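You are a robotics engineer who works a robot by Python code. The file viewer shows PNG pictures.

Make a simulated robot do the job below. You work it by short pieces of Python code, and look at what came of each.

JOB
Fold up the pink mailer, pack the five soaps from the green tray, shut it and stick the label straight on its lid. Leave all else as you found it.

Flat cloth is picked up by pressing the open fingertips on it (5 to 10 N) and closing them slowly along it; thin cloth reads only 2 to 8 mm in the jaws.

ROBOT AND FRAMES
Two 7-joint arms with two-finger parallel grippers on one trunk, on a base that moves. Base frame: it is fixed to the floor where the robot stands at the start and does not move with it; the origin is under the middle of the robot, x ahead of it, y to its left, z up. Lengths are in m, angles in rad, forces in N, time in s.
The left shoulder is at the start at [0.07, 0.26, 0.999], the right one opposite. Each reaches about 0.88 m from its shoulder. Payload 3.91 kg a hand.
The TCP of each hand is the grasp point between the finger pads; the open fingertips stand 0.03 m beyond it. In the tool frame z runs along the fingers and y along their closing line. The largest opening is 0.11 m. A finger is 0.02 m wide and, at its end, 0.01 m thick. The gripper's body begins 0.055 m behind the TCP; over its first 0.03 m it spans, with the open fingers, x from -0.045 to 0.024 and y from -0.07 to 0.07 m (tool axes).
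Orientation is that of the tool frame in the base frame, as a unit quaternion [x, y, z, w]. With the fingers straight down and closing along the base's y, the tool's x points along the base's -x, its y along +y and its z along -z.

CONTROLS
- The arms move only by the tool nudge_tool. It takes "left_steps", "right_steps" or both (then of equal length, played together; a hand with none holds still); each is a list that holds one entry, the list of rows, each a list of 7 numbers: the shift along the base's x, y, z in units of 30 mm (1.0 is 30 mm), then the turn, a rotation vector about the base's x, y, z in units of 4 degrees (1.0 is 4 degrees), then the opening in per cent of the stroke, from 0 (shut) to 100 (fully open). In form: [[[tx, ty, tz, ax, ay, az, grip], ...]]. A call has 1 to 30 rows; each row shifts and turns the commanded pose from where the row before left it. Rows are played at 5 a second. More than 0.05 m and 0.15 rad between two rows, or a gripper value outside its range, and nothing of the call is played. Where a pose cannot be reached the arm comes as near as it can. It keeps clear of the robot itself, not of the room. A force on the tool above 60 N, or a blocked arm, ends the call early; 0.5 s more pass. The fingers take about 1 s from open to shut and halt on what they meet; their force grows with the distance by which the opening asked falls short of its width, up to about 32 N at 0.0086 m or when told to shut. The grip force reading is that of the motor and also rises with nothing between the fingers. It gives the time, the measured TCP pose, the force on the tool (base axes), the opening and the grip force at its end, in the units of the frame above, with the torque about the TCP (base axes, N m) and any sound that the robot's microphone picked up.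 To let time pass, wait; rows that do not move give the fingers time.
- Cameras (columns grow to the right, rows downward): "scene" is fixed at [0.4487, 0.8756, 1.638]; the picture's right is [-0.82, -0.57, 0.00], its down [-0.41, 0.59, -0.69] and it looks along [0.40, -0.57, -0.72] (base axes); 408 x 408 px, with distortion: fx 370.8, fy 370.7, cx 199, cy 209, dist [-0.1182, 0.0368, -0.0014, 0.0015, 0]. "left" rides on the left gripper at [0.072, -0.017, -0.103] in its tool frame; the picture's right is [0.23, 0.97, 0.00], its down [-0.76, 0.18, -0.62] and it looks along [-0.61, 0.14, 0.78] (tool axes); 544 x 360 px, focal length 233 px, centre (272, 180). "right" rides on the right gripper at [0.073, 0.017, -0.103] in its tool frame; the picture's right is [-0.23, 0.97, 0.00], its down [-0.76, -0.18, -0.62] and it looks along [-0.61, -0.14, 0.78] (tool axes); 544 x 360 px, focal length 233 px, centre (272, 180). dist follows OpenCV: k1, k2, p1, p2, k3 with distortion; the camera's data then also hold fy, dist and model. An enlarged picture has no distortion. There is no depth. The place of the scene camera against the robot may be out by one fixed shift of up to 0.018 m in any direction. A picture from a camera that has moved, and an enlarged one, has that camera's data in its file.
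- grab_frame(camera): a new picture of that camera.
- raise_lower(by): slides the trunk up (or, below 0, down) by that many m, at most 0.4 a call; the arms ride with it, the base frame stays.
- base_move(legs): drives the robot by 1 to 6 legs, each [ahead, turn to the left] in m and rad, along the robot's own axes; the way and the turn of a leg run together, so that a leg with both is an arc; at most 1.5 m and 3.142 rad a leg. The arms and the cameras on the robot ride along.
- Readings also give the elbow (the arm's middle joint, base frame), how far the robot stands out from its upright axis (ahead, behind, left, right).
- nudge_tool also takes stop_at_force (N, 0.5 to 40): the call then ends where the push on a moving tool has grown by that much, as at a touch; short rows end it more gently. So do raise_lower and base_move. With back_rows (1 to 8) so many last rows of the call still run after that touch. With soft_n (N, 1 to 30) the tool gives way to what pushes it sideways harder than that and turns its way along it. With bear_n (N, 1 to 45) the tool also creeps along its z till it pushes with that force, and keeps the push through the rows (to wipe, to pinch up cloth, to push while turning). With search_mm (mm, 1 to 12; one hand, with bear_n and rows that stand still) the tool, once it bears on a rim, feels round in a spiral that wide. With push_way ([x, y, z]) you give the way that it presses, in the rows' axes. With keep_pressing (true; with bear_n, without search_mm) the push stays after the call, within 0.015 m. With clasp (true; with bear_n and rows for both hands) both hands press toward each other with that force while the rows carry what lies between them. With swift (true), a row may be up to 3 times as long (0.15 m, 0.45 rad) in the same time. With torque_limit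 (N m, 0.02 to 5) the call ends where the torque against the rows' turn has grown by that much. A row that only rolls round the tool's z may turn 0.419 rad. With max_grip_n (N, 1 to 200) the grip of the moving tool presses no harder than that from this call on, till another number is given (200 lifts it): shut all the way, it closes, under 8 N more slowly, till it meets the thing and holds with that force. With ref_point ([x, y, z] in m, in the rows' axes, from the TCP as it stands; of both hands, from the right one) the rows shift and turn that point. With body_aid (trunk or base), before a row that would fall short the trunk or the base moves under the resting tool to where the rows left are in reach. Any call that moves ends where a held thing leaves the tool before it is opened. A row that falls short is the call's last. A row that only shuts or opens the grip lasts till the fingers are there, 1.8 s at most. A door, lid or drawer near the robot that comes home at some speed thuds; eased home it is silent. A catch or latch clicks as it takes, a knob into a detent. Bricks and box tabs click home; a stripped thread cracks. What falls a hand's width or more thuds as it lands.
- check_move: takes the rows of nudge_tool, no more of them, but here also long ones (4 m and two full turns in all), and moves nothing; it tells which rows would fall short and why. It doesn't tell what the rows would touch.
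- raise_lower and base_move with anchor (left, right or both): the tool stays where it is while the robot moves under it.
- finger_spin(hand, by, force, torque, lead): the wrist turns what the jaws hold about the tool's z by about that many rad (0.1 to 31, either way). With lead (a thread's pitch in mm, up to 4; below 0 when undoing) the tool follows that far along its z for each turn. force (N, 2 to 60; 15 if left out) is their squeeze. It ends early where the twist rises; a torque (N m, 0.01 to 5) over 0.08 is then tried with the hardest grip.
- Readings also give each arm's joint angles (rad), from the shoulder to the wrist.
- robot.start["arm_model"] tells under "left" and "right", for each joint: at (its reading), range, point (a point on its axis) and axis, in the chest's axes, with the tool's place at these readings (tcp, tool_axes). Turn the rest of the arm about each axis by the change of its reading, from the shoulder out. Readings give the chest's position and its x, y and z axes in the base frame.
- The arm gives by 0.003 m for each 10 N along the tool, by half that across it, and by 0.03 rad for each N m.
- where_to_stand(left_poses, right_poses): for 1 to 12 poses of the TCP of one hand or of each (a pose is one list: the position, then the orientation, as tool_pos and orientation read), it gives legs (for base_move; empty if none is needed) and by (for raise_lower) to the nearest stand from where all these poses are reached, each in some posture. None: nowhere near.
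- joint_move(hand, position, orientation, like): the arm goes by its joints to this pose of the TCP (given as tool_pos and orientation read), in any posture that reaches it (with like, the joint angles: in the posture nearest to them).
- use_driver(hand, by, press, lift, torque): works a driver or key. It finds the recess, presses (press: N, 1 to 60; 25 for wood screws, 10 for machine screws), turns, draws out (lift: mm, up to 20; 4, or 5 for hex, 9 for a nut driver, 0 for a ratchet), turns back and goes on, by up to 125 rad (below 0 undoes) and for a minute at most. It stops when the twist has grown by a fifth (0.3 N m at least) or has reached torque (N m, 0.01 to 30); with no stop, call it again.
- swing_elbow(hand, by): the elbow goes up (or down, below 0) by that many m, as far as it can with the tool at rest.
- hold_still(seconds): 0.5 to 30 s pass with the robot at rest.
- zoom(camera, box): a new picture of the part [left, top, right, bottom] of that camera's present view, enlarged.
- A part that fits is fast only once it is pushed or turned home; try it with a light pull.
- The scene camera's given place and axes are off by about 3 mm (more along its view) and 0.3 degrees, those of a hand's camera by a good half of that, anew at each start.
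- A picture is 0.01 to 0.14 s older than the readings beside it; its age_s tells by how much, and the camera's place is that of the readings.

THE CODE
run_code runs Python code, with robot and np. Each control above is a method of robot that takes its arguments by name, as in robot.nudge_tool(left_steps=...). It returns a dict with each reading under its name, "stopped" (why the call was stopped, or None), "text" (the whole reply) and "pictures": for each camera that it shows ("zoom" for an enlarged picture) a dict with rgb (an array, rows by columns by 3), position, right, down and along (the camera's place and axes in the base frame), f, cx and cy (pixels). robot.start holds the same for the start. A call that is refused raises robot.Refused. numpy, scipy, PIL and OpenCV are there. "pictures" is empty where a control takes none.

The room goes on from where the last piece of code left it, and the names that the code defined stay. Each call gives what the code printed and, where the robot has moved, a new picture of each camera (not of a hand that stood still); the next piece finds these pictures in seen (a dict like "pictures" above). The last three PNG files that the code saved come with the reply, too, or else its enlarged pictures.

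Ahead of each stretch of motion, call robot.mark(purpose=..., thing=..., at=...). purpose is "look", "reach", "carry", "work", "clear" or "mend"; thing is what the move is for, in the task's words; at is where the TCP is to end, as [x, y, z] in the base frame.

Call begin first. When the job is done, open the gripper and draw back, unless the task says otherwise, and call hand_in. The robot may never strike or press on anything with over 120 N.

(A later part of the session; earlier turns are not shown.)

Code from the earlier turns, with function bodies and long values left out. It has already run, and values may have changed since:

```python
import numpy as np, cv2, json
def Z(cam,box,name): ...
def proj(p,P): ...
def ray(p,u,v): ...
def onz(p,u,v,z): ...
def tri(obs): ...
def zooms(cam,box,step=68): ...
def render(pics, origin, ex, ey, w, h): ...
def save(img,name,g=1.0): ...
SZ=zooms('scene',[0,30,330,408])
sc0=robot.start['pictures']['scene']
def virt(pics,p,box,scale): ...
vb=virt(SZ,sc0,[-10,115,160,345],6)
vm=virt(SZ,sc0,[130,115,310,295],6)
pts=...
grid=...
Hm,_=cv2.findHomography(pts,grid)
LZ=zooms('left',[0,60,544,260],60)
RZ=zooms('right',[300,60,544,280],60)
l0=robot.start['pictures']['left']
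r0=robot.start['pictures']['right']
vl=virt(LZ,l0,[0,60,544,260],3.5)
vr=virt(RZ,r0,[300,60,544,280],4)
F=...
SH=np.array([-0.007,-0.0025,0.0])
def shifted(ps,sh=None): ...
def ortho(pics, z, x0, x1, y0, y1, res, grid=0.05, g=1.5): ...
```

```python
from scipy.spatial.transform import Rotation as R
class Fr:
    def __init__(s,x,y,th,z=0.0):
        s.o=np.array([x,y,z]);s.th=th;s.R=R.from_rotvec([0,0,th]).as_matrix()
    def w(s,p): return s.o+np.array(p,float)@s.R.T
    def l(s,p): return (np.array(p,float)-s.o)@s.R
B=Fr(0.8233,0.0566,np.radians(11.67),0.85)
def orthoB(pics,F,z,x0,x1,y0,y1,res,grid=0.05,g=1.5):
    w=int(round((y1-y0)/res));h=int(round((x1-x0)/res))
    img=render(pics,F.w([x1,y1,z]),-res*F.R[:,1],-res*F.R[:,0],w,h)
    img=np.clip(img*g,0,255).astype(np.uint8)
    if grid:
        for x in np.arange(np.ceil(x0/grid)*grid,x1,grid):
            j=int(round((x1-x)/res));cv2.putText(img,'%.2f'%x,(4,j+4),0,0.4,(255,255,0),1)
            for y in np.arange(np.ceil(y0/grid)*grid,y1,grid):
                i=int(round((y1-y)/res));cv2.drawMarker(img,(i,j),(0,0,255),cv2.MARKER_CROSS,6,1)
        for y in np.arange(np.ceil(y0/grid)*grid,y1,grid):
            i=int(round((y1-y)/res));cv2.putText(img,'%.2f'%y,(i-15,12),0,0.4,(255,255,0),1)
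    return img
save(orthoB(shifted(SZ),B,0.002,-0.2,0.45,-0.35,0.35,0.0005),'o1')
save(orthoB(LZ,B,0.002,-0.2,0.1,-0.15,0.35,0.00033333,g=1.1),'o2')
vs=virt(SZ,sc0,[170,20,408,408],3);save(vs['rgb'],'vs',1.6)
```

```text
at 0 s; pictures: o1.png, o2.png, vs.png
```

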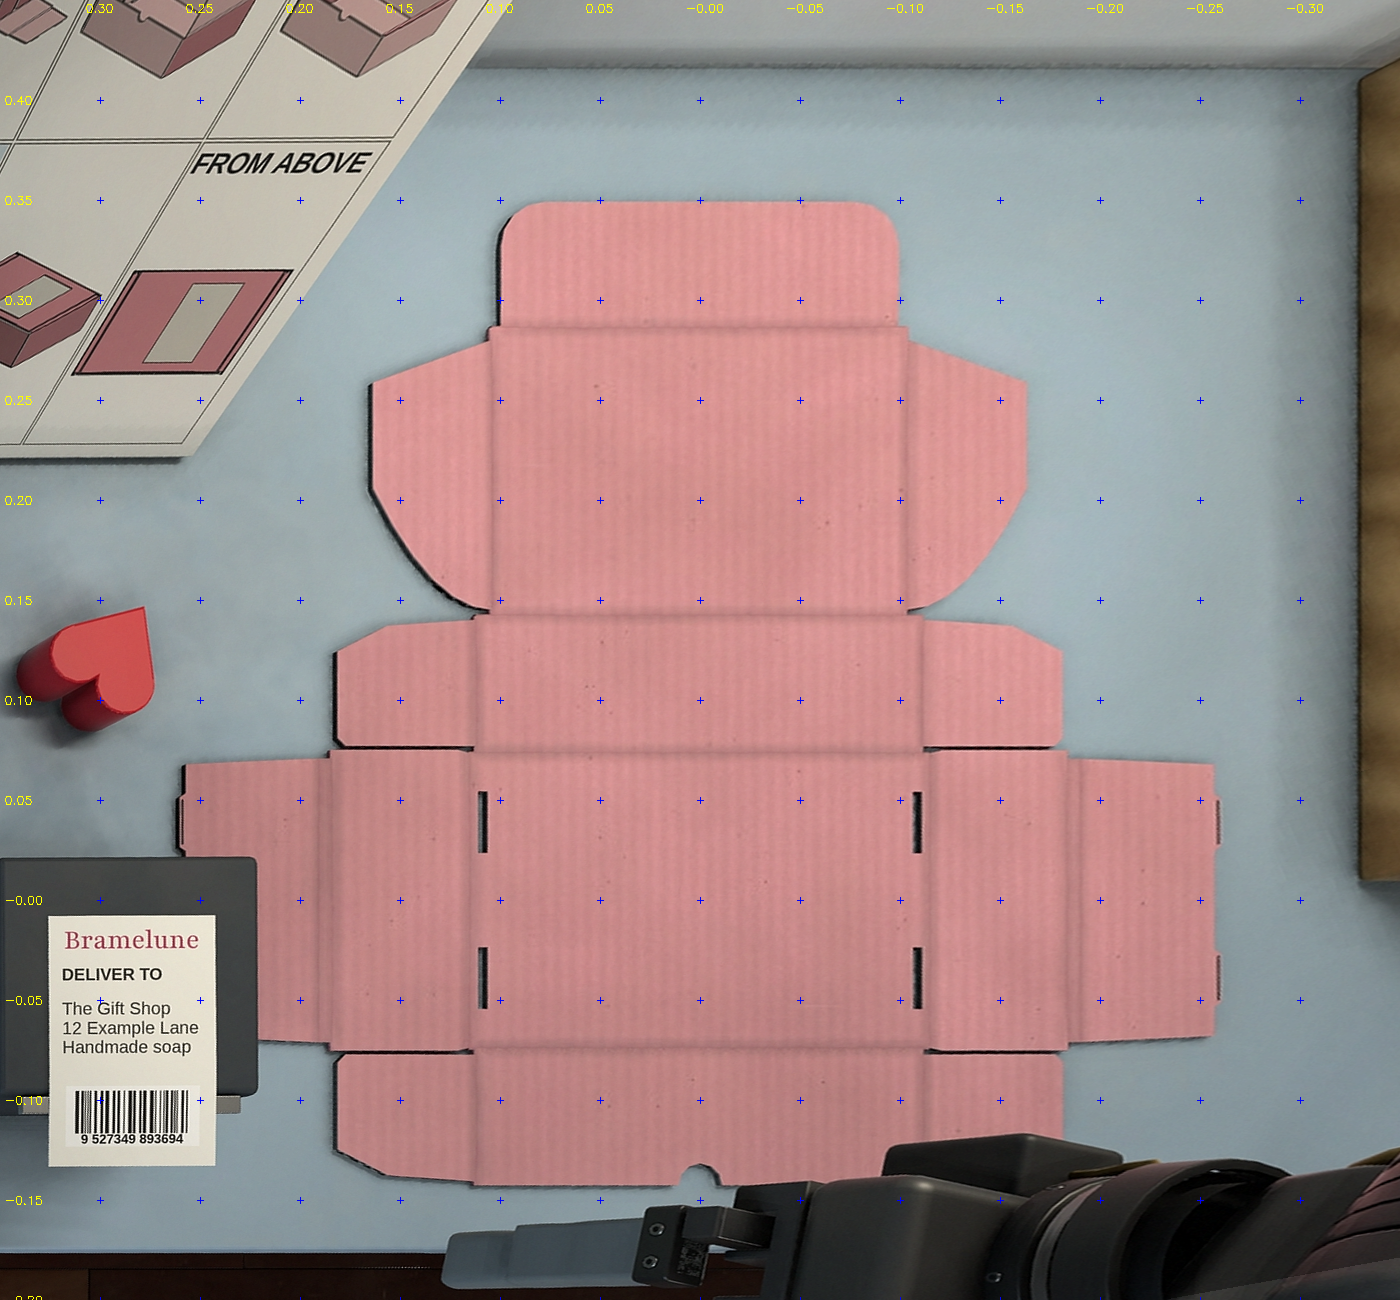

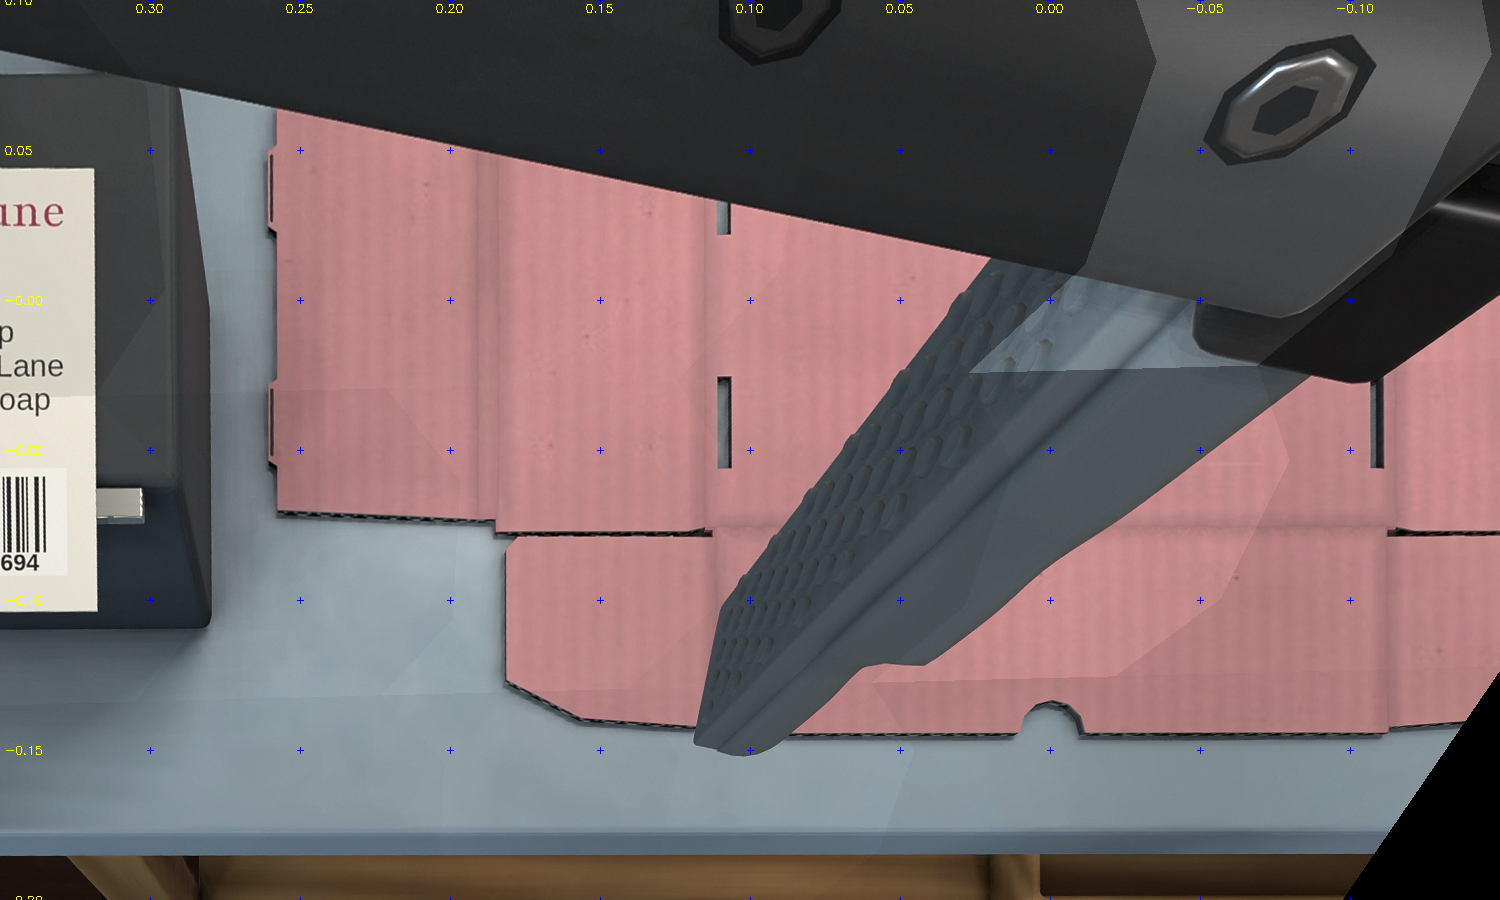

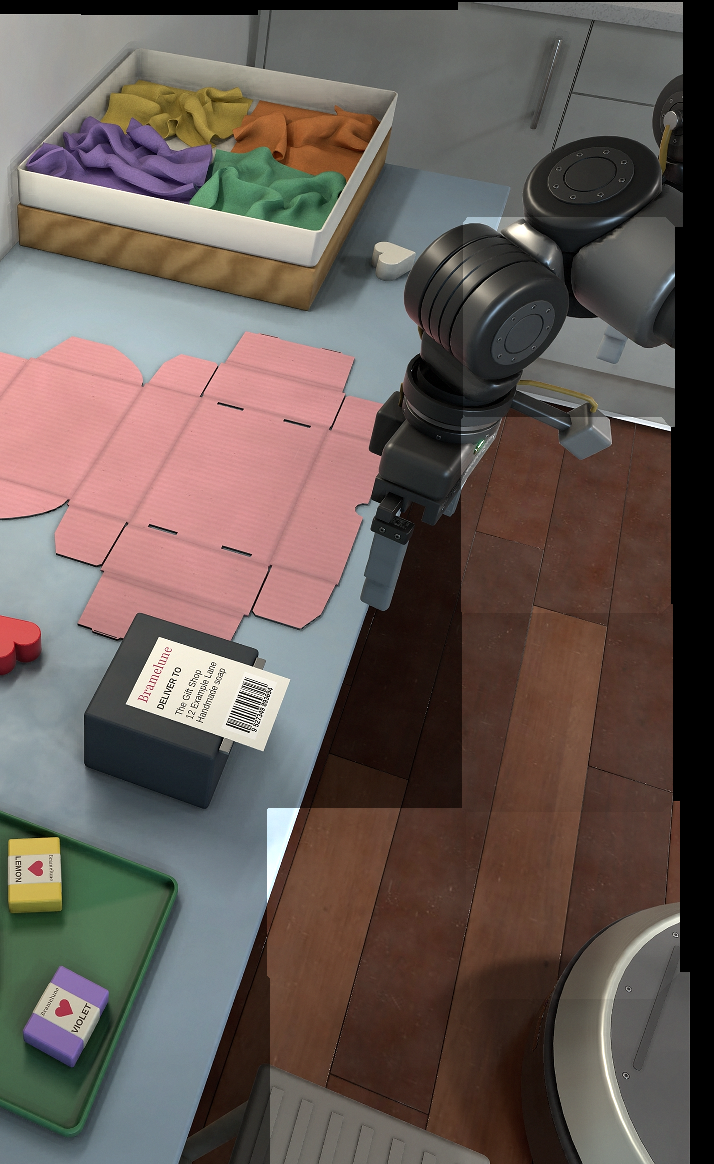

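```python
AM=robot.start['arm_model']
def fk(hand,q,full=False):
    m=AM[hand];Rm=np.eye(3);t=np.zeros(3);pts=[];axs=[]
    for i in range(7):
        p=np.array(m['point'][i]);a=np.array(m['axis'][i]);a=a/np.linalg.norm(a)
        pts.append(Rm@p+t);axs.append(Rm@a)
        Ri=R.from_rotvec(a*(q[i]-m['at'][i])).as_matrix()
        t=t+Rm@(p-Ri@p);Rm=Rm@Ri
    P=Rm@np.array(m['tcp'])+t;Q=Rm@np.array(m['tool_axes']).T
    return (P,Q,np.array(pts),np.array(axs)) if full else (P,Q)
for h in ['left','right']:
    P,Q,pts,axs=fk(h,np.zeros(7),True);print(h,P.round(3),Q.round(2),pts.round(3),axs.round(2),sep='\n')
a=virt(zooms('scene',[280,170,320,230]),sc0,[285,165,325,235],12);save(a['rgb'],'f1',2.0)
a=virt(LZ,l0,[120,90,200,170],10);save(a['rgb'],'f2',1.6)
a=virt(zooms('scene',[200,280,408,408]),sc0,[200,280,420,420],5);save(a['rgb'],'f3',1.6)
```

```text
left
[ 0.07   0.26  -0.878]
[[-1. -0.  0.]
 [-0.  1.  0.]
 [-0.  0. -1.]]
[[ 0.07   0.188  0.   ]
 [ 0.07   0.26   0.   ]
 [ 0.07   0.26  -0.113]
 [ 0.101  0.26  -0.378]
 [ 0.07   0.26  -0.61 ]
 [ 0.07   0.26  -0.688]
 [ 0.07   0.26  -0.743]]
[[ 0. -1.  0.]
 [ 1.  0.  0.]
 [-0.  0.  1.]
 [ 0. -1.  0.]
 [ 1.  0.  0.]
 [ 0. -1.  0.]
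 [-0. -0.  1.]]
right
[ 0.07  -0.26  -0.878]
[[-1.  0.  0.]
 [ 0.  1. -0.]
 [-0. -0. -1.]]
[[ 0.07  -0.188  0.   ]
 [ 0.07  -0.26   0.   ]
 [ 0.07  -0.26  -0.113]
 [ 0.101 -0.26  -0.378]
 [ 0.07  -0.26  -0.61 ]
 [ 0.07  -0.26  -0.688]
 [ 0.07  -0.26  -0.743]]
[[ 0. -1.  0.]
 [-1.  0. -0.]
 [ 0. -0. -1.]
 [-0. -1.  0.]
 [-1.  0. -0.]
 [-0. -1.  0.]
 [ 0. -0. -1.]]
at 0 s; pictures: f1.png, f2.png, f3.png
```

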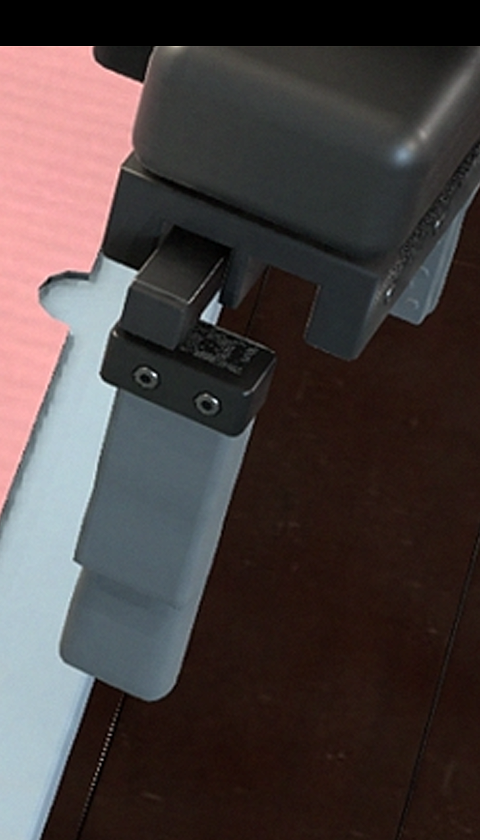

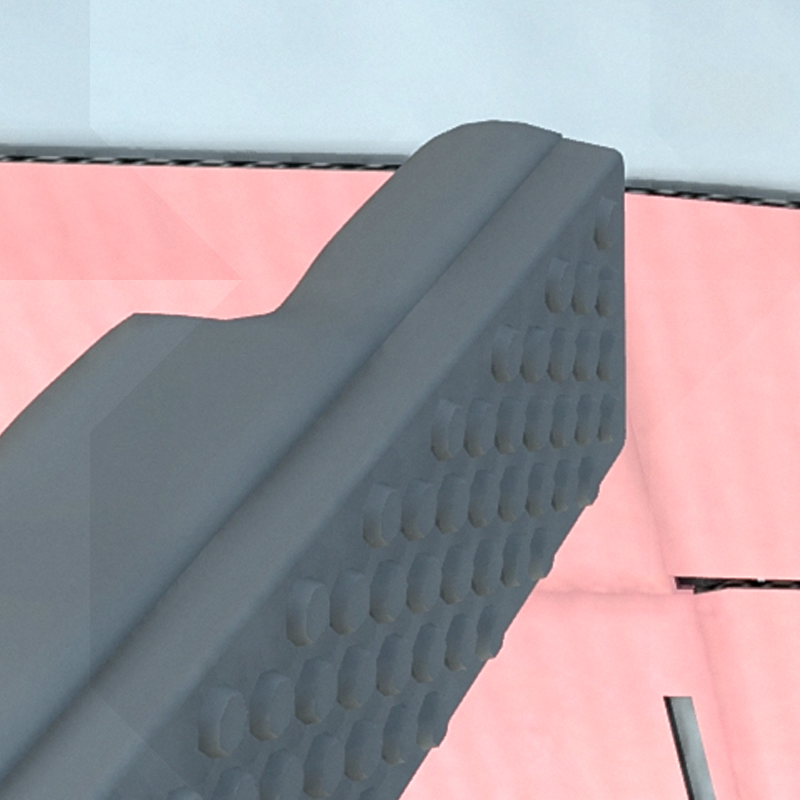

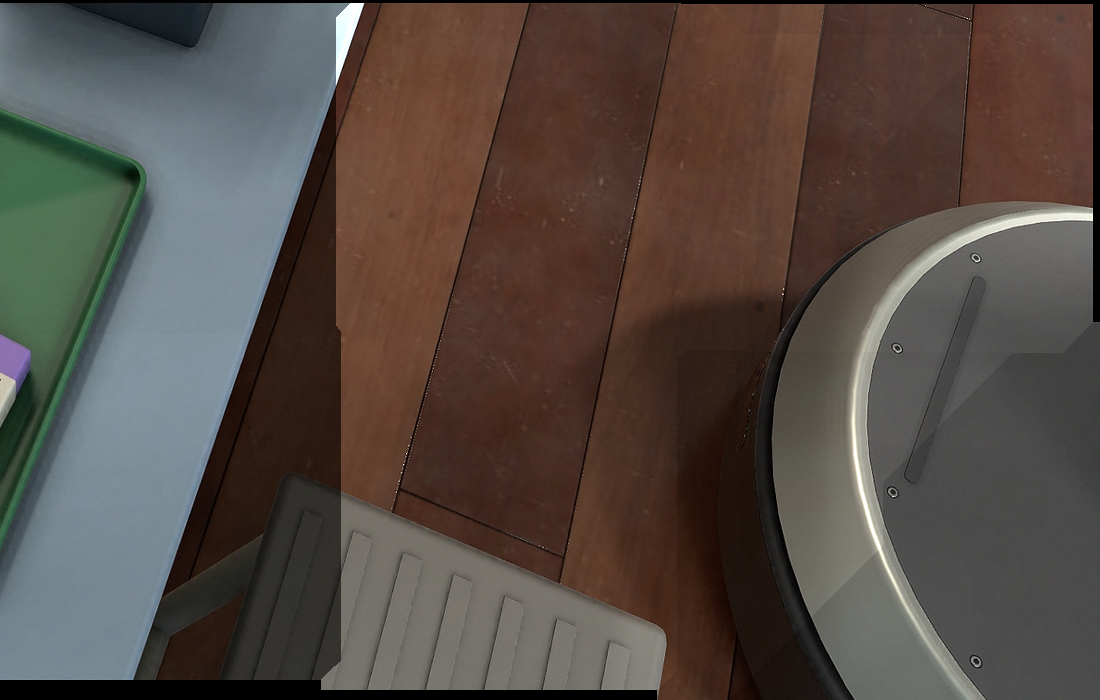

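```python
from scipy.optimize import least_squares
Q0=np.diag([-1.,1,-1])
def rot(ax,deg):
    v={'x':[1,0,0],'y':[0,1,0],'z':[0,0,1]}[ax] if isinstance(ax,str) else ax
    v=np.array(v,float);return R.from_rotvec(v/np.linalg.norm(v)*np.radians(deg)).as_matrix()
def boxpts(x,y,z): return np.array([[a,b,c] for a in x for b in y for c in z])
EDG=[(0,1),(0,2),(0,4),(1,3),(1,5),(2,3),(2,6),(3,7),(4,5),(4,6),(5,7),(6,7)]
def handboxes(hand,gap):
    g=gap/2;cy=-0.017 if hand=='left' else 0.017
    bs=[]
    for s in (1,-1):
        bs.append(((-.01,.01),sorted((s*g,s*(g+.010))),(0.008,0.03)))
        bs.append(((-.011,.011),sorted((s*g,s*(g+.014))),(-0.04,0.008)))
        bs.append(((-.015,.015),sorted((s*(g-0.000),s*(g+.015))),(-0.055,-0.04)))
        bs.append(((-.015,.015),sorted((0,s*(g+.015))),(-0.07,-0.055)))
    bs.append(((-.026,.026),(-.05,.05),(-0.125,-0.055)))
    bs.append(((-.046,-.024),(-.035,.035),(-0.12,-0.07)))
    bs.append(((-.04,.04),(-.04,.04),(-0.15,-0.125)))
    bs.append(((.058,.095),(cy-.018,cy+.018),(-0.125,-0.09)))
    bs.append(((.03,.07),(-.02,.02),(-0.14,-0.115)))
    return bs
def drawhand(img,p,hand,P,Q,gap,col=(0,255,0)):
    for b in handboxes(hand,gap):
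        uv=proj(p,P+boxpts(*b)@Q.T)
        for i,j in EDG: cv2.line(img,tuple(np.round(uv[i]).astype(int)),tuple(np.round(uv[j]).astype(int)),col,1)
SZ2=zooms('scene',[270,30,408,240])
a=virt(shifted(SZ2),dict(sc0,position=sc0['position']+SH),[275,40,420,235],6)
img=np.clip(a['rgb']*2.0,0,255).astype(np.uint8)
drawhand(img,a,'left',np.array(robot.start['left_tool_pos']),Q0,0.11)
P,Q,pts,axs=fk('left',robot.start['left_joint angles'],True)
for q_ in pts+np.array(robot.start['chest position']):
    cv2.circle(img,tuple(np.round(proj(a,q_)[0]).astype(int)),5,(255,0,0),-1)
save(img,'hm')
for z in (0.05,0.15,0.25): print(z,onz(sc0,348,370,z).round(3))
for z in (0.25,0.45): print('stool',z,B.l(onz(sc0,257,375,z)).round(3),B.l(onz(sc0,328,405,z)).round(3))
def ik(hand,P,Q,q0,w=0.02):
    rg=np.array(AM[hand]['range'])
    def f(q):
        p,r=fk(hand,q)
        return np.r_[(p-P)*5,R.from_matrix(r@Q.T).as_rotvec(),w*0.1*(q-q0)]
    s=least_squares(f,np.clip(q0,rg[:,0]+0.021,rg[:,1]-0.021),bounds=(rg[:,0]+0.02,rg[:,1]-0.02),max_nfev=60)
    return s.x,np.linalg.norm(s.fun[:3])/5,np.linalg.norm(s.fun[3:6])
print(B.l([0,0,0]))
```

```text
0.05 [0.243 0.053 0.05 ]
0.15 [0.256 0.104 0.15 ]
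0.25 [0.269 0.156 0.25 ]
stool 0.25 [-0.209  0.356 -0.6  ] [-0.477  0.364 -0.6  ]
stool 0.45 [-0.208  0.431 -0.4  ] [-0.437  0.438 -0.4  ]
[-0.81773019  0.11110262 -0.85      ]
at 0 s; pictures: hm.png
```

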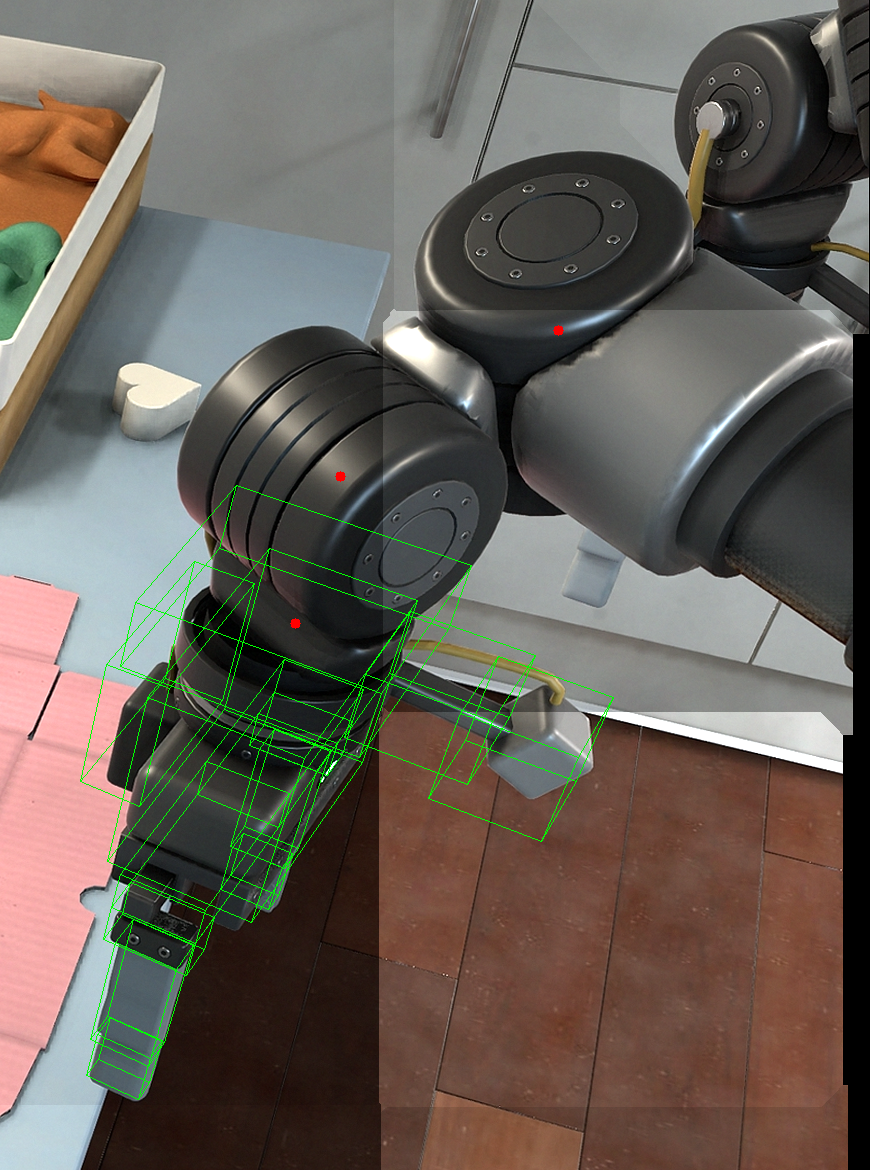

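```python
a=virt(zooms('left',[280,0,544,80],60),l0,[280,0,544,90],5);save(a['rgb'],'st',2.0);vst=a
def tipTCP(tip,Q,gap=0,side=0):
    return np.array(tip)-Q@np.array([0,side*gap/2,0.03])
tests={
 'R front0':('right',[-0.143,-0.03,0],rot('z',90)@Q0),
 'R front1':('right',[-0.05,-0.03,0.05],rot('y',-40)@rot('z',90)@Q0),
 'L hold':('left',[0.02,0.02,0],rot('x',-30)@Q0),
 'L holdv':('left',[0.02,0.02,0],Q0),
 'R ear':('right',[0.11,-0.18,0],Q0),
 'R dust':('right',[0.23,-0.163,0],Q0),
 'R side':('right',[0.0,-0.26,0],Q0),
 'R side45':('right',[0.0,-0.12,0.05],rot('x',45)@Q0),
 'R horiz':('right',[0.07,-0.13,0.15],rot('x',90)@Q0),
 'R fwd':('right',[0.07,-0.1,0.15],rot('y',-90)@Q0),
 'R cross':('right',[0.0,0.1,0.0],Q0),
 'L soap':('left',[0.08,0.62,0.0],Q0),
 'L label':('left',[-0.12,0.33,0.07],rot('y',-80)@rot('z',90)@Q0),
 'L label2':('left',[-0.12,0.33,0.07],rot('y',-80)@rot('z',-90)@Q0),
}
rng=np.random.default_rng(0)
def bestik(hand,P,Q,n=6):
    rg=np.array(AM[hand]['range']);best=None
    for i in range(n):
        q0=np.array(AM[hand]['at']) if i==0 else np.array([1.0,0.7,-1.0,1.5,-0.7,0.0,1.5])+rng.normal(size=7)*0.6
        q,e,er=ik(hand,P,Q,q0)
        if e<0.002 and er<0.02: return q
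    return None
for D,Hc in [(0.48,0.25),(0.48,0.35),(0.48,0.45),(0.44,0.35)]:
    print(D,Hc)
    for k,(h,tip,Q) in tests.items():
        P=tipTCP(tip,Q)+[D,0,-Hc]
        q=bestik(h,P,Q)
        print('  ',k,None if q is None else q.round(2))
```

```text
0.48 0.25
   R front0 [ 2.02 -0.01 -1.88  2.26 -1.05  0.16  2.24]
   R front1 [ 2.18 -0.28 -1.95  2.4  -1.39 -0.31  2.67]
   L hold [ 1.5   0.43 -1.43  1.84 -1.18  0.06  2.98]
   L holdv None
   R ear [ 1.94  0.28 -2.14  1.48 -1.14  0.4   2.76]
   R dust None
   R side [ 2.05  0.59 -2.16  2.02 -1.12  0.22  2.93]
   R side45 [ 1.83  0.83 -1.92  2.05 -0.59  0.32  2.92]
   R horiz [ 1.3   0.93 -1.46  1.72 -0.1   0.79  2.9 ]
   R fwd [ 0.98  0.34 -1.05  2.38 -1.03 -1.99  2.03]
   R cross None
   L soap [ 1.97  0.8  -2.55  0.91 -1.18  0.63  1.67]
   L label None
   L label2 None
0.48 0.35
   R front0 [ 1.79 -0.08 -2.05  2.17 -1.04 -0.09  2.18]
   R front1 [ 1.9  -0.38 -2.17  2.29 -1.45 -0.55  2.74]
   L hold [ 1.64  0.36 -2.05  1.79 -0.59  0.06  2.98]
   L holdv None
   R ear [ 1.76  0.26 -2.19  1.42 -1.03  0.26  2.75]
   R dust [ 1.22 -0.05 -0.02  0.35 -0.94 -1.57  0.99]
   R side [ 1.83  0.57 -2.23  1.95 -1.02  0.03  2.89]
   R side45 [ 1.61  0.8  -1.99  1.96 -0.49  0.22  2.74]
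   R horiz [ 1.1   0.87 -1.41  1.59 -0.15  0.85  2.67]
   R fwd [-0.11 -0.38 -0.4   2.22  0.42 -0.51 -0.63]
   R cross None
   L soap [ 1.77  0.8  -2.55  0.91 -0.94  0.59  1.8 ]
   L label None
   L label2 None
0.48 0.45
   R front0 [ 1.58 -0.13 -2.24  2.   -0.95 -0.25  2.04]
   R front1 [ 0.57  0.26 -1.33  2.13 -0.21 -1.85 -0.03]
   L hold [ 1.44  0.31 -2.11  1.61 -0.49  0.01  2.83]
   L holdv [ 1.45 -0.01 -1.97  1.38 -1.16 -0.05  2.98]
   R ear [ 1.56  0.21 -2.24  1.26 -0.92  0.19  2.69]
   R dust [ 1.2  -0.11 -0.13  0.07 -0.28 -1.26  0.42]
   R side [ 1.62  0.52 -2.28  1.79 -0.89 -0.1   2.8 ]
   R side45 [ 1.4   0.74 -2.01  1.8  -0.39  0.19  2.57]
   R horiz [ 0.91  0.75 -1.31  1.36 -0.33  0.95  2.39]
   R fwd [-0.13 -0.14 -0.5   1.99  0.49 -0.24 -0.34]
   R cross [ 1.4  -0.34 -1.96  1.04 -1.2   0.03  2.98]
   L soap [ 1.5   0.73 -2.55  0.73 -0.71  0.64  1.9 ]
   L label [-0.1   0.94 -1.44  2.24  1.45 -0.15  1.85]
   L label2 [-0.75  0.45 -0.19  2.25  0.41 -0.11 -1.34]
0.44 0.35
   R front0 [ 1.77 -0.14 -2.02  2.28 -1.08 -0.14  2.34]
   R front1 None
   L hold [ 1.5   0.43 -1.82  1.92 -0.81 -0.09  2.98]
   L holdv None
   R ear [ 1.78  0.32 -2.17  1.62 -1.03  0.17  2.86]
   R dust [ 1.69  0.03 -2.33  0.87 -1.01  0.56  2.53]
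   R side [ 1.79  0.63 -2.15  2.1  -1.1  -0.06  2.98]
   R side45 [ 1.63  0.84 -2.03  2.11 -0.46  0.12  2.77]
   R horiz [ 1.16  0.95 -1.6   1.75  0.03  0.77  2.73]
   R fwd [-0.21 -0.35 -0.5   2.32  0.47 -0.49 -0.68]
   R cross None
   L soap [ 1.87  0.93 -2.55  1.14 -0.95  0.45  1.84]
   L label None
   L label2 None
at 0 s; pictures: st.png
```

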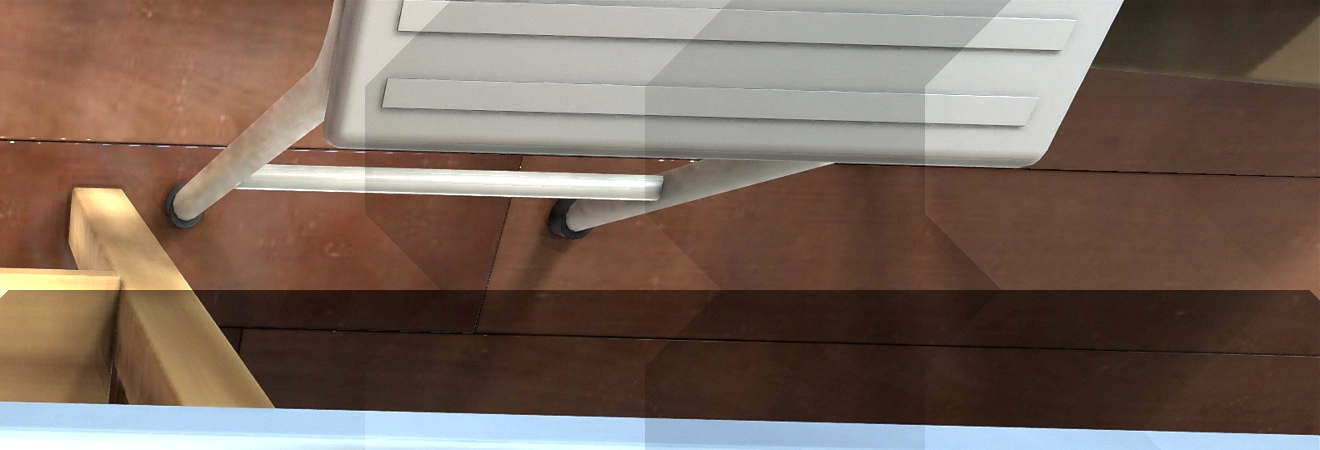

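```python
print('foot',B.l(onz(vst,183,207,0.0)).round(3),B.l(onz(vst,570,220,0.0)).round(3),'table leg',B.l(onz(vst,76,188,0.0)).round(3),B.l(onz(vst,121,188,0.0)).round(3))
X,e=tri([(vst,327,142),(sc0,257,375)]);print(B.l(X),X[2],e)
def drive(legs,s):
    x,y,h=s;out=[]
    for d,t in legs:
        for k in range(20):
            x+=d/20*np.cos(h+t/40);y+=d/20*np.sin(h+t/40);h+=t/20;out.append((x,y,h))
    return np.array(out)
s0=np.r_[B.l([-0.0015,-0.0011,0])[:2],-B.th]
goal=np.array([-0.485,-0.005,0])
s=least_squares(lambda v:drive([(v[0],v[1]),(v[0],v[2])],s0)[-1]-goal,[0.18,-0.3,0.5])
legs=[[s.x[0],s.x[1]],[s.x[0],s.x[2]]];print(legs);print(drive(legs,s0)[::4].round(3))
a=virt(zooms('right',[150,0,544,200],100),r0,[150,0,544,220],3);save(a['rgb'],'under',1.8)
print(robot.where_to_stand(left_poses=[list(B.w([0.03,0.03,0.03]))+list(R.from_matrix(B.R@rot('z',-90)@Q0).as_quat())],right_poses=[list(B.w([0.11,-0.15,0.03]))+list(R.from_matrix(B.R@Q0).as_quat())])['text'])
```

```text
foot [-0.118  0.441 -0.85 ] [-0.117  0.782 -0.85 ] table leg [-0.129  0.346 -0.85 ] [-0.13   0.385 -0.85 ]
[-0.20863813  0.43392919 -0.39216736] 0.4578326404109946 [array([-0.4,  1.6]), array([0.2, 0.1])]
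[[np.float64(0.17874861375463408), np.float64(-0.3582590967337284)], [np.float64(0.17874861375463408), np.float64(0.561939020441468)]]
[[-0.811  0.108 -0.222]
 [-0.776  0.099 -0.293]
 [-0.742  0.088 -0.365]
 [-0.709  0.074 -0.437]
 [-0.678  0.058 -0.508]
 [-0.647  0.039 -0.534]
 [-0.615  0.023 -0.421]
 [-0.582  0.01  -0.309]
 [-0.547  0.001 -0.197]
 [-0.512 -0.004 -0.084]]
legs: [[0.0, 0.197], [0.3824, 0.0], [0.0, -0.197]]
by: 0.0
at 0 s; pictures: scene, under.png
```

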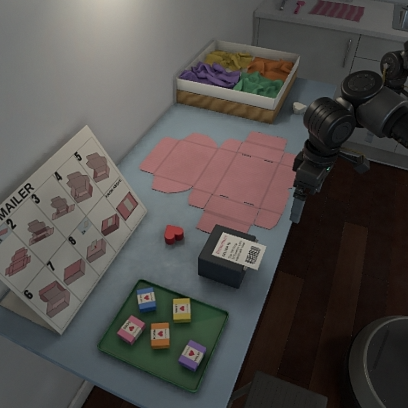

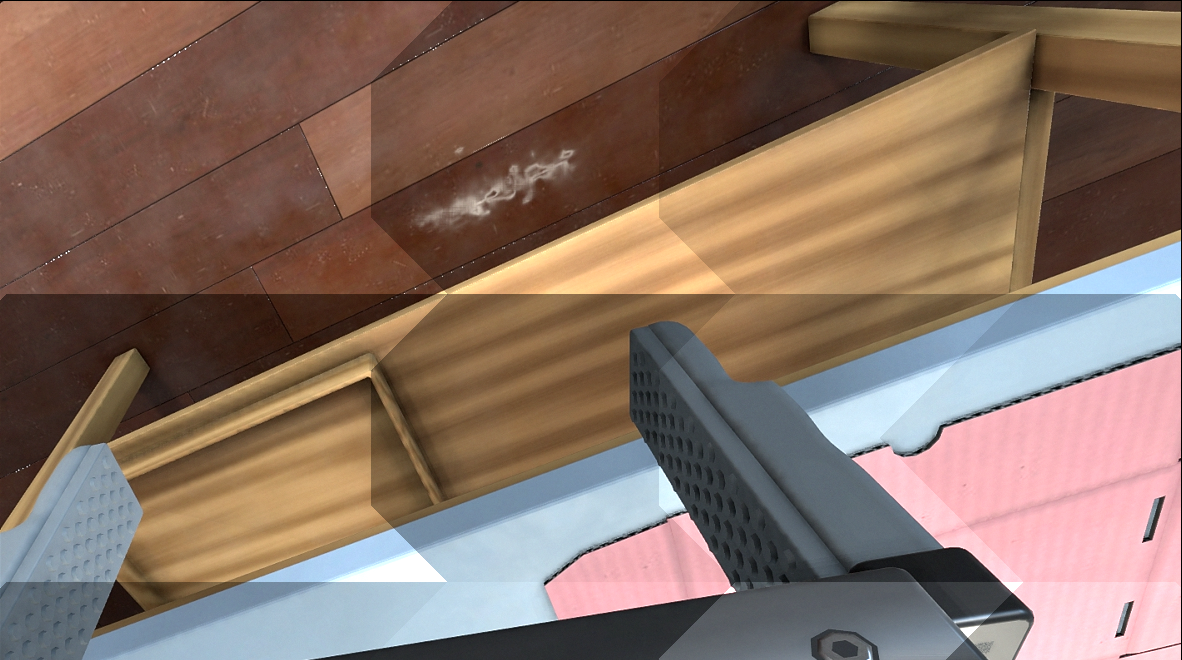

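```python
robot.mark(purpose='reach',thing='pink mailer',at=[float(v) for v in B.w([0.05,-0.2,0.4])])
r=robot.raise_lower(by=0.23);print(r['text'])
r=robot.base_move(legs=[[float(a),float(b)] for a,b in legs]);print(r['text'])
last=r
```

```text
t: 3.2
left_tool_pos: [0.58, 0.255, 1.3023]
left_orientation: [0.0, 1.0, 0.0, -0.001]
left_wrist_force: [0.1, -1.0, 0.1]
left_wrist_torque: [0.01, 0.02, -0.02]
left_finger_gap: 0.1101
left_gripper_force: 0.1
left_joint angles: [2.466, 0.103, -2.569, 1.065, -1.463, 1.15, 2.107]
left_elbow: [0.3262, 0.2809, 1.5036]
right_tool_pos: [0.5406, -0.2022, 1.2618]
right_orientation: [0.0, 1.0, 0.0, 0.0]
right_wrist_force: [-0.2, -0.3, -0.1]
right_wrist_torque: [0.0, 0.06, 0.02]
right_finger_gap: 0.1098
right_gripper_force: 0.1
right_joint angles: [2.426, 0.26, -2.142, 1.41, -1.463, 0.85, 2.52]
right_elbow: [0.3278, -0.3323, 1.4949]
trunk travel left (down, up): [-0.739, 0.201]
robot x, y, heading: [-0.0015, -0.0011, -0.0]
stands out: [0.632, 0.284, 0.359, 0.414]
chest position: [0.0001, -0.0002, 1.2257]
chest axes: [[1.0, 0.0, -0.0005], [0.0, 1.0, 0.0], [0.0005, 0.0, 1.0]]
t: 6.7
left_tool_pos: [0.8694, 0.3178, 1.3023]
left_orientation: [-0.099, 0.995, -0.001, 0.0]
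left_wrist_force: [0.2, -0.2, -0.4]
left_wrist_torque: [0.0, -0.01, 0.0]
left_finger_gap: 0.1101
left_gripper_force: 0.0
left_joint angles: [2.468, 0.101, -2.567, 1.065, -1.466, 1.15, 2.105]
left_elbow: [0.6159, 0.2915, 1.5054]
right_tool_pos: [0.9198, -0.1383, 1.263]
right_orientation: [-0.098, 0.995, -0.001, -0.001]
right_wrist_force: [-0.7, 0.3, 0.4]
right_wrist_torque: [0.0, -0.01, -0.01]
right_finger_gap: 0.1098
right_gripper_force: 0.1
right_joint angles: [2.428, 0.26, -2.14, 1.41, -1.466, 0.85, 2.519]
right_elbow: [0.7351, -0.3092, 1.4949]
trunk travel left (down, up): [-0.737, 0.203]
robot x, y, heading: [0.3523, -0.0478, 0.195]
stands out: [0.633, 0.284, 0.361, 0.412]
chest position: [0.3515, -0.0452, 1.2269]
chest axes: [[0.9807, 0.1953, -0.0008], [-0.1953, 0.9807, -0.0011], [0.0006, 0.0013, 1.0]]
at 7 s; pictures: scene, right, left
```

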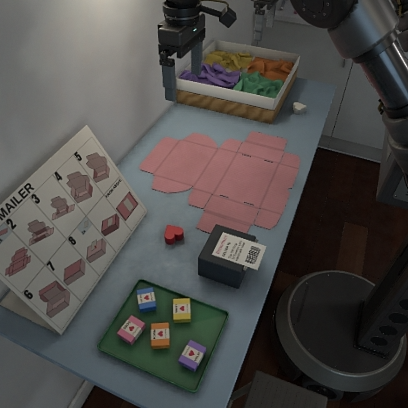

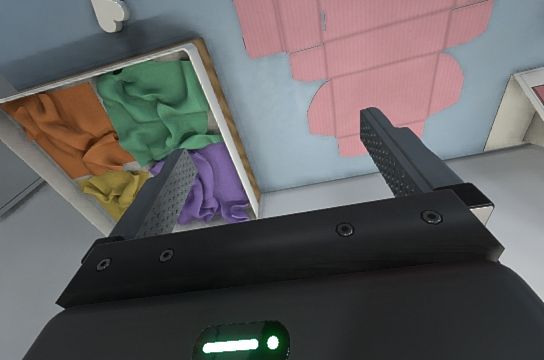

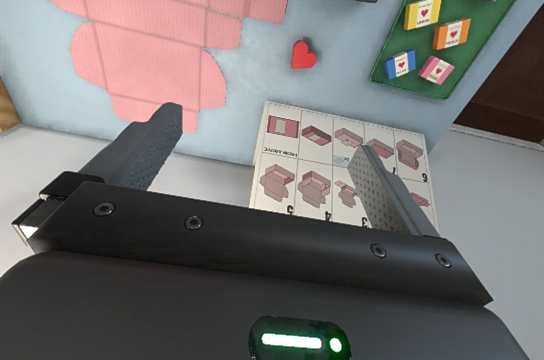

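```python
print(last['left_tool_pos'],last['left_orientation'],last['left_joint angles'])
from scipy.spatial.transform import Slerp
from scipy.interpolate import PchipInterpolator
W0=Fr(B.o[0],B.o[1],B.th,0.85)   # fixed table frame
def mpose(h,r=None):
    r=r or last
    return np.array(r[h+'_tool_pos'],float),R.from_quat(r[h+'_orientation']).as_matrix()
def toW(p,Q,F=None):
    F=F or B
    return F.w(p),F.R@Q
def toL(P,Q,F=None):
    F=F or B
    return F.l(P),F.R.T@Q
CMD={h:[*mpose(h),100.0] for h in ('left','right')}
def pct(gap): return float(np.clip(gap/0.11*100,0,100))
def rows_from(h,poses,start=None):
    P,Q,g=start or CMD[h];rows=[]
    for P2,Q2,g2 in poses:
        rows.append([float(v) for v in np.r_[(P2-P)/0.03,np.degrees(R.from_matrix(Q2@Q.T).as_rotvec())/4,g2]])
        P,Q=P2,Q2
    return rows
def path(h,wps,n=None,v=0.035,w=0.11,ease=True,start=None,smooth=True):
    # wps: list of (P,Q,grip%) in world; returns n poses along a smooth path
    pts=[tuple(start or CMD[h])]+list(wps)
    c=[0]
    for a,b in zip(pts[:-1],pts[1:]):
        c.append(c[-1]+max(np.linalg.norm(b[0]-a[0])/v,R.from_matrix(b[1]@a[1].T).magnitude()/w,abs(b[2]-a[2])/25,1e-3))
    c=np.array(c)
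    if n is None: n=max(1,int(np.ceil(c[-1]+(1.5 if ease and c[-1]>2 else 0))))
    if ease and n>=5:
        wt=np.ones(n);wt[0]=0.5;wt[-1]=0.35;wt[-2]=0.75
    else: wt=np.ones(n)
    s=np.cumsum(wt)/wt.sum()*c[-1];s[-1]=c[-1]
    PP=np.array([p[0] for p in pts])
    Ps=PchipInterpolator(c,PP)(s) if (smooth and len(pts)>2) else np.stack([np.interp(s,c,PP[:,k]) for k in range(3)],1)
    Qs=Slerp(c,R.from_matrix([p[1] for p in pts]))(s).as_matrix()
    gs=np.interp(s,c,[p[2] for p in pts])
    return [(Ps[i],Qs[i],float(gs[i])) for i in range(n)]
def both(lw,rw,**k):
    n=max(len(path('left',lw,**k)),len(path('right',rw,**k)))
    return path('left',lw,n=n,**k),path('right',rw,n=n,**k)
def report(r,hs=('left','right')):
    for h in hs:
        P,Q=mpose(h,r);p,q=toL(P,Q);e=(P-CMD[h][0])@B.R
        print(h[0].upper(),'tcp',p.round(4),'err mm',(e*1000).round(1),'rot err',(np.degrees(R.from_matrix(Q@CMD[h][1].T).as_rotvec())@B.R).round(1),'F',(np.array(r[h+'_wrist_force'])@B.R).round(1),'T',(np.array(r[h+'_wrist_torque'])@B.R).round(2),'gap',r[h+'_finger_gap'],r[h+'_gripper_force'],'q',np.round(r[h+'_joint angles'],2))
    ex=[l for l in r['text'].split('\n') if not l.startswith(('left_','right_','trunk','robot x','stands','chest'))]
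    print('  ',r['stopped'],ex)
LOG=[]
def go(left=None,right=None,quiet=False,**kw):
    global last
    n=len(left or right)
    for i in range(0,n,30):
        a={}
        if left: a['left_steps']=[rows_from('left',left[i:i+30])]
        if right: a['right_steps']=[rows_from('right',right[i:i+30])]
        r=robot.nudge_tool(**a,**kw);last=r;LOG.append({k:v for k,v in r.items() if k!='pictures'})
        for h,ps in (('left',left),('right',right)):
            if ps: CMD[h]=list(ps[i:i+30][-1])
        if not quiet or r['stopped']: report(r,[h for h,ps in (('left',left),('right',right)) if ps])
        if r['stopped'] or 'bear_n' in kw or 'soft_n' in kw:
            for h,ps in (('left',left),('right',right)):
                if ps: CMD[h][0]=mpose(h)[0]
                if ps and (r['stopped'] and 'stop_at_force' not in kw or 'soft_n' in kw): CMD[h][1]=mpose(h)[1]
            if r['stopped']: return r
    return r
def chk(left=None,right=None):
    a={}
    def thin(ps):
        if len(ps)<=30: return ps
        return [ps[i] for i in np.unique(np.round(np.linspace(0,len(ps)-1,30)).astype(int))]
    if left: a['left_steps']=[rows_from('left',thin(left))]
    if right: a['right_steps']=[rows_from('right',thin(right))]
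    t=robot.check_move(**a)['text'];print(t);return t
def T(tip,Q,gap=0.0,off=(0,0,0.03),F=None):
    # pose that puts the tool point off at tip (box frame)
    P,Qw=toW(np.array(tip,float)-Q@np.array(off,float),Q,F)
    return (P,Qw,pct(gap))
def mark(purpose,thing,pose): robot.mark(purpose=purpose,thing=thing,at=[float(v) for v in pose[0]])
QLh=rot('x',-25)@rot('z',-90)@Q0
QRf=rot('y',-2.5)@rot('z',90)@Q0
GF=0.10;offF=(0,GF/2,0.03)
print('inner tip vs outer',QRf@np.array([0,-GF,0]))
Lp,Rp=both([T([0.02,0.04,0.03],QLh)],[T([-0.150,-0.035,0.03],QRf,GF,offF)])
print(len(Lp));chk(Lp,Rp)
```

```text
[0.8694, 0.3178, 1.3023] [-0.099, 0.995, -0.001, 0.0] [2.468, 0.101, -2.567, 1.065, -1.466, 1.15, 2.105]
inner tip vs outer [ 9.99048222e-02 -2.22044605e-17  4.36193874e-03]
17
every row is in reach
at 7 s; pictures: scene
```

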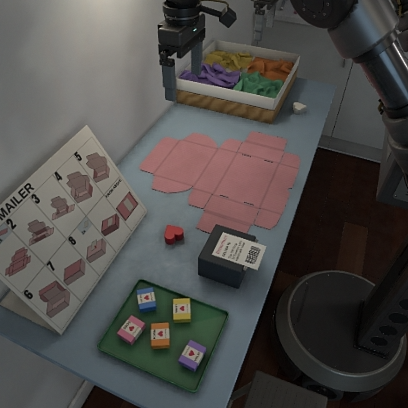

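```python
from scipy.spatial import cKDTree
_hp={}
def handpts(h,gap):
    k=(h,round(gap,3))
    if k not in _hp:
        out=[]
        for b in handboxes(h,gap):
            ax=[np.linspace(lo,hi,max(2,int((hi-lo)/0.005)+1)) for lo,hi in b]
            G=np.stack(np.meshgrid(*ax,indexing='ij'),-1);m=np.ones(G.shape[:3],bool);m[1:-1,1:-1,1:-1]=False
            out.append(G[m])
        u=rng.normal(size=(600,3));u/=np.linalg.norm(u,axis=1)[:,None]
        out.append(u*0.06+[0,0,-0.19])
        _hp[k]=np.vstack(out)
    return _hp[k]
def wp(h,pose): return pose[0]+handpts(h,pose[2]/100*0.11)@pose[1].T
def handgap(L,Rr): return cKDTree(wp('left',L)).query(wp('right',Rr))[0].min()
print([round(handgap(a,b),3) for a,b in zip(Lp,Rp)])
mark('reach','front wall of the pink mailer',Rp[-1])
r=go(Lp,Rp)
```

```text
[np.float64(0.308), np.float64(0.289), np.float64(0.271), np.float64(0.254), np.float64(0.239), np.float64(0.226), np.float64(0.207), np.float64(0.187), np.float64(0.169), np.float64(0.153), np.float64(0.14), np.float64(0.126), np.float64(0.108), np.float64(0.088), np.float64(0.072), np.float64(0.062), np.float64(0.059)]
L tcp [0.0188 0.0501 0.0583] err mm [-1.2 -2.6  1.1] rot err [-0.1 -0.3  0. ] F [0.4 0.8 0.3] T [ 0.    0.   -0.02] gap 0.0002 25.0 q [ 1.77  0.33 -2.2   1.82 -0.54  0.09  1.48]
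R tcp [-0.1029 -0.0352  0.0616] err mm [-1.6 -0.2 -0.6] rot err [-0.1  0.2  0.2] F [-0.8 -0.   0.1] T [ 0.02  0.02 -0.01] gap 0.1006 0.1 q [ 1.89 -0.1  -2.16  2.07 -0.9  -0.03  2.06]
   None ['t: 10.8', "left joints allow a turn about the tool's z of: [4.538, -1.571]", "right joints allow a turn about the tool's z of: [0.873, -5.061]"]
at 11 s; pictures: scene, right, left
```

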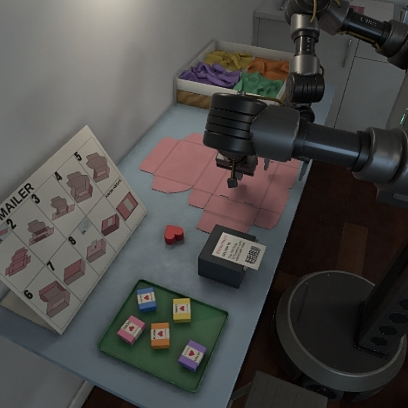

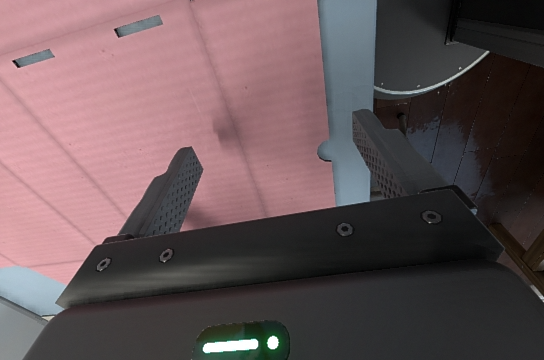

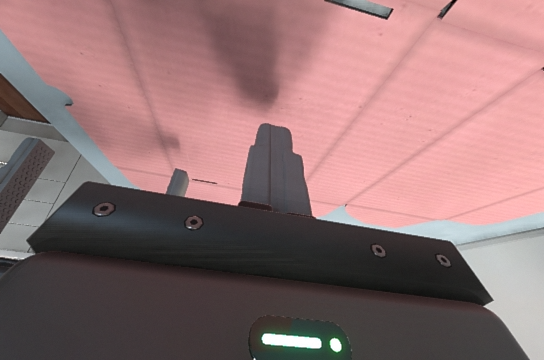

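```python
def snap(cam):
    global last
    r=robot.grab_frame(camera=cam)
    if 'left_tool_pos' in r: last=r
    return r['pictures'][cam]
def hz(cam,k=2):
    # whole view as k x k enlarged tiles
    W,H=(408,408) if cam=='scene' else (544,360);out=[]
    for i in range(k):
        for j in range(k):
            w=W/k*1.06;h=H/k*1.06;x0=(W-w)*i/max(k-1,1);y0=(H-h)*j/max(k-1,1)
            out.append(robot.zoom(camera=cam,box=[int(x0),int(y0),int(min(W,x0+w)),int(min(H,y0+h))])['pictures']['zoom'])
    return out
pr=snap('right');print(last.keys());report(last)
RZ=hz('right',3);LZ=hz('left',3)
save(orthoB(RZ,B,0.002,-0.2,0.1,-0.15,0.15,0.00025,0.025,g=1.1),'o1')
save(orthoB(LZ,B,0.002,-0.2,0.2,-0.15,0.15,0.00033333,0.025,g=1.1),'o2')
```

```text
dict_keys(['stopped', 'text', 't', 'left_tool_pos', 'left_orientation', 'left_wrist_force', 'left_wrist_torque', 'left_finger_gap', 'left_gripper_force', 'left_joint angles', 'left_elbow', 'right_tool_pos', 'right_orientation', 'right_wrist_force', 'right_wrist_torque', 'right_finger_gap', 'right_gripper_force', 'right_joint angles', 'right_elbow', "left joints allow a turn about the tool's z of", "right joints allow a turn about the tool's z of", 'trunk travel left (down, up)', 'robot x, y, heading', 'stands out', 'chest position', 'chest axes', 'pictures'])
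L tcp [0.0188 0.0501 0.0583] err mm [-1.2 -2.6  1.1] rot err [-0.1 -0.3  0. ] F [0.4 0.8 0.3] T [ 0.    0.   -0.02] gap 0.0002 25.0 q [ 1.77  0.33 -2.2   1.82 -0.54  0.09  1.48]
R tcp [-0.1029 -0.0352  0.0616] err mm [-1.6 -0.2 -0.6] rot err [-0.1  0.2  0.2] F [-0.8 -0.   0.1] T [ 0.02  0.02 -0.01] gap 0.1006 0.1 q [ 1.89 -0.1  -2.16  2.07 -0.9  -0.03  2.06]
   None ['t: 10.8', "left joints allow a turn about the tool's z of: [4.538, -1.571]", "right joints allow a turn about the tool's z of: [0.873, -5.061]"]
at 11 s; pictures: o1.png, o2.png
```

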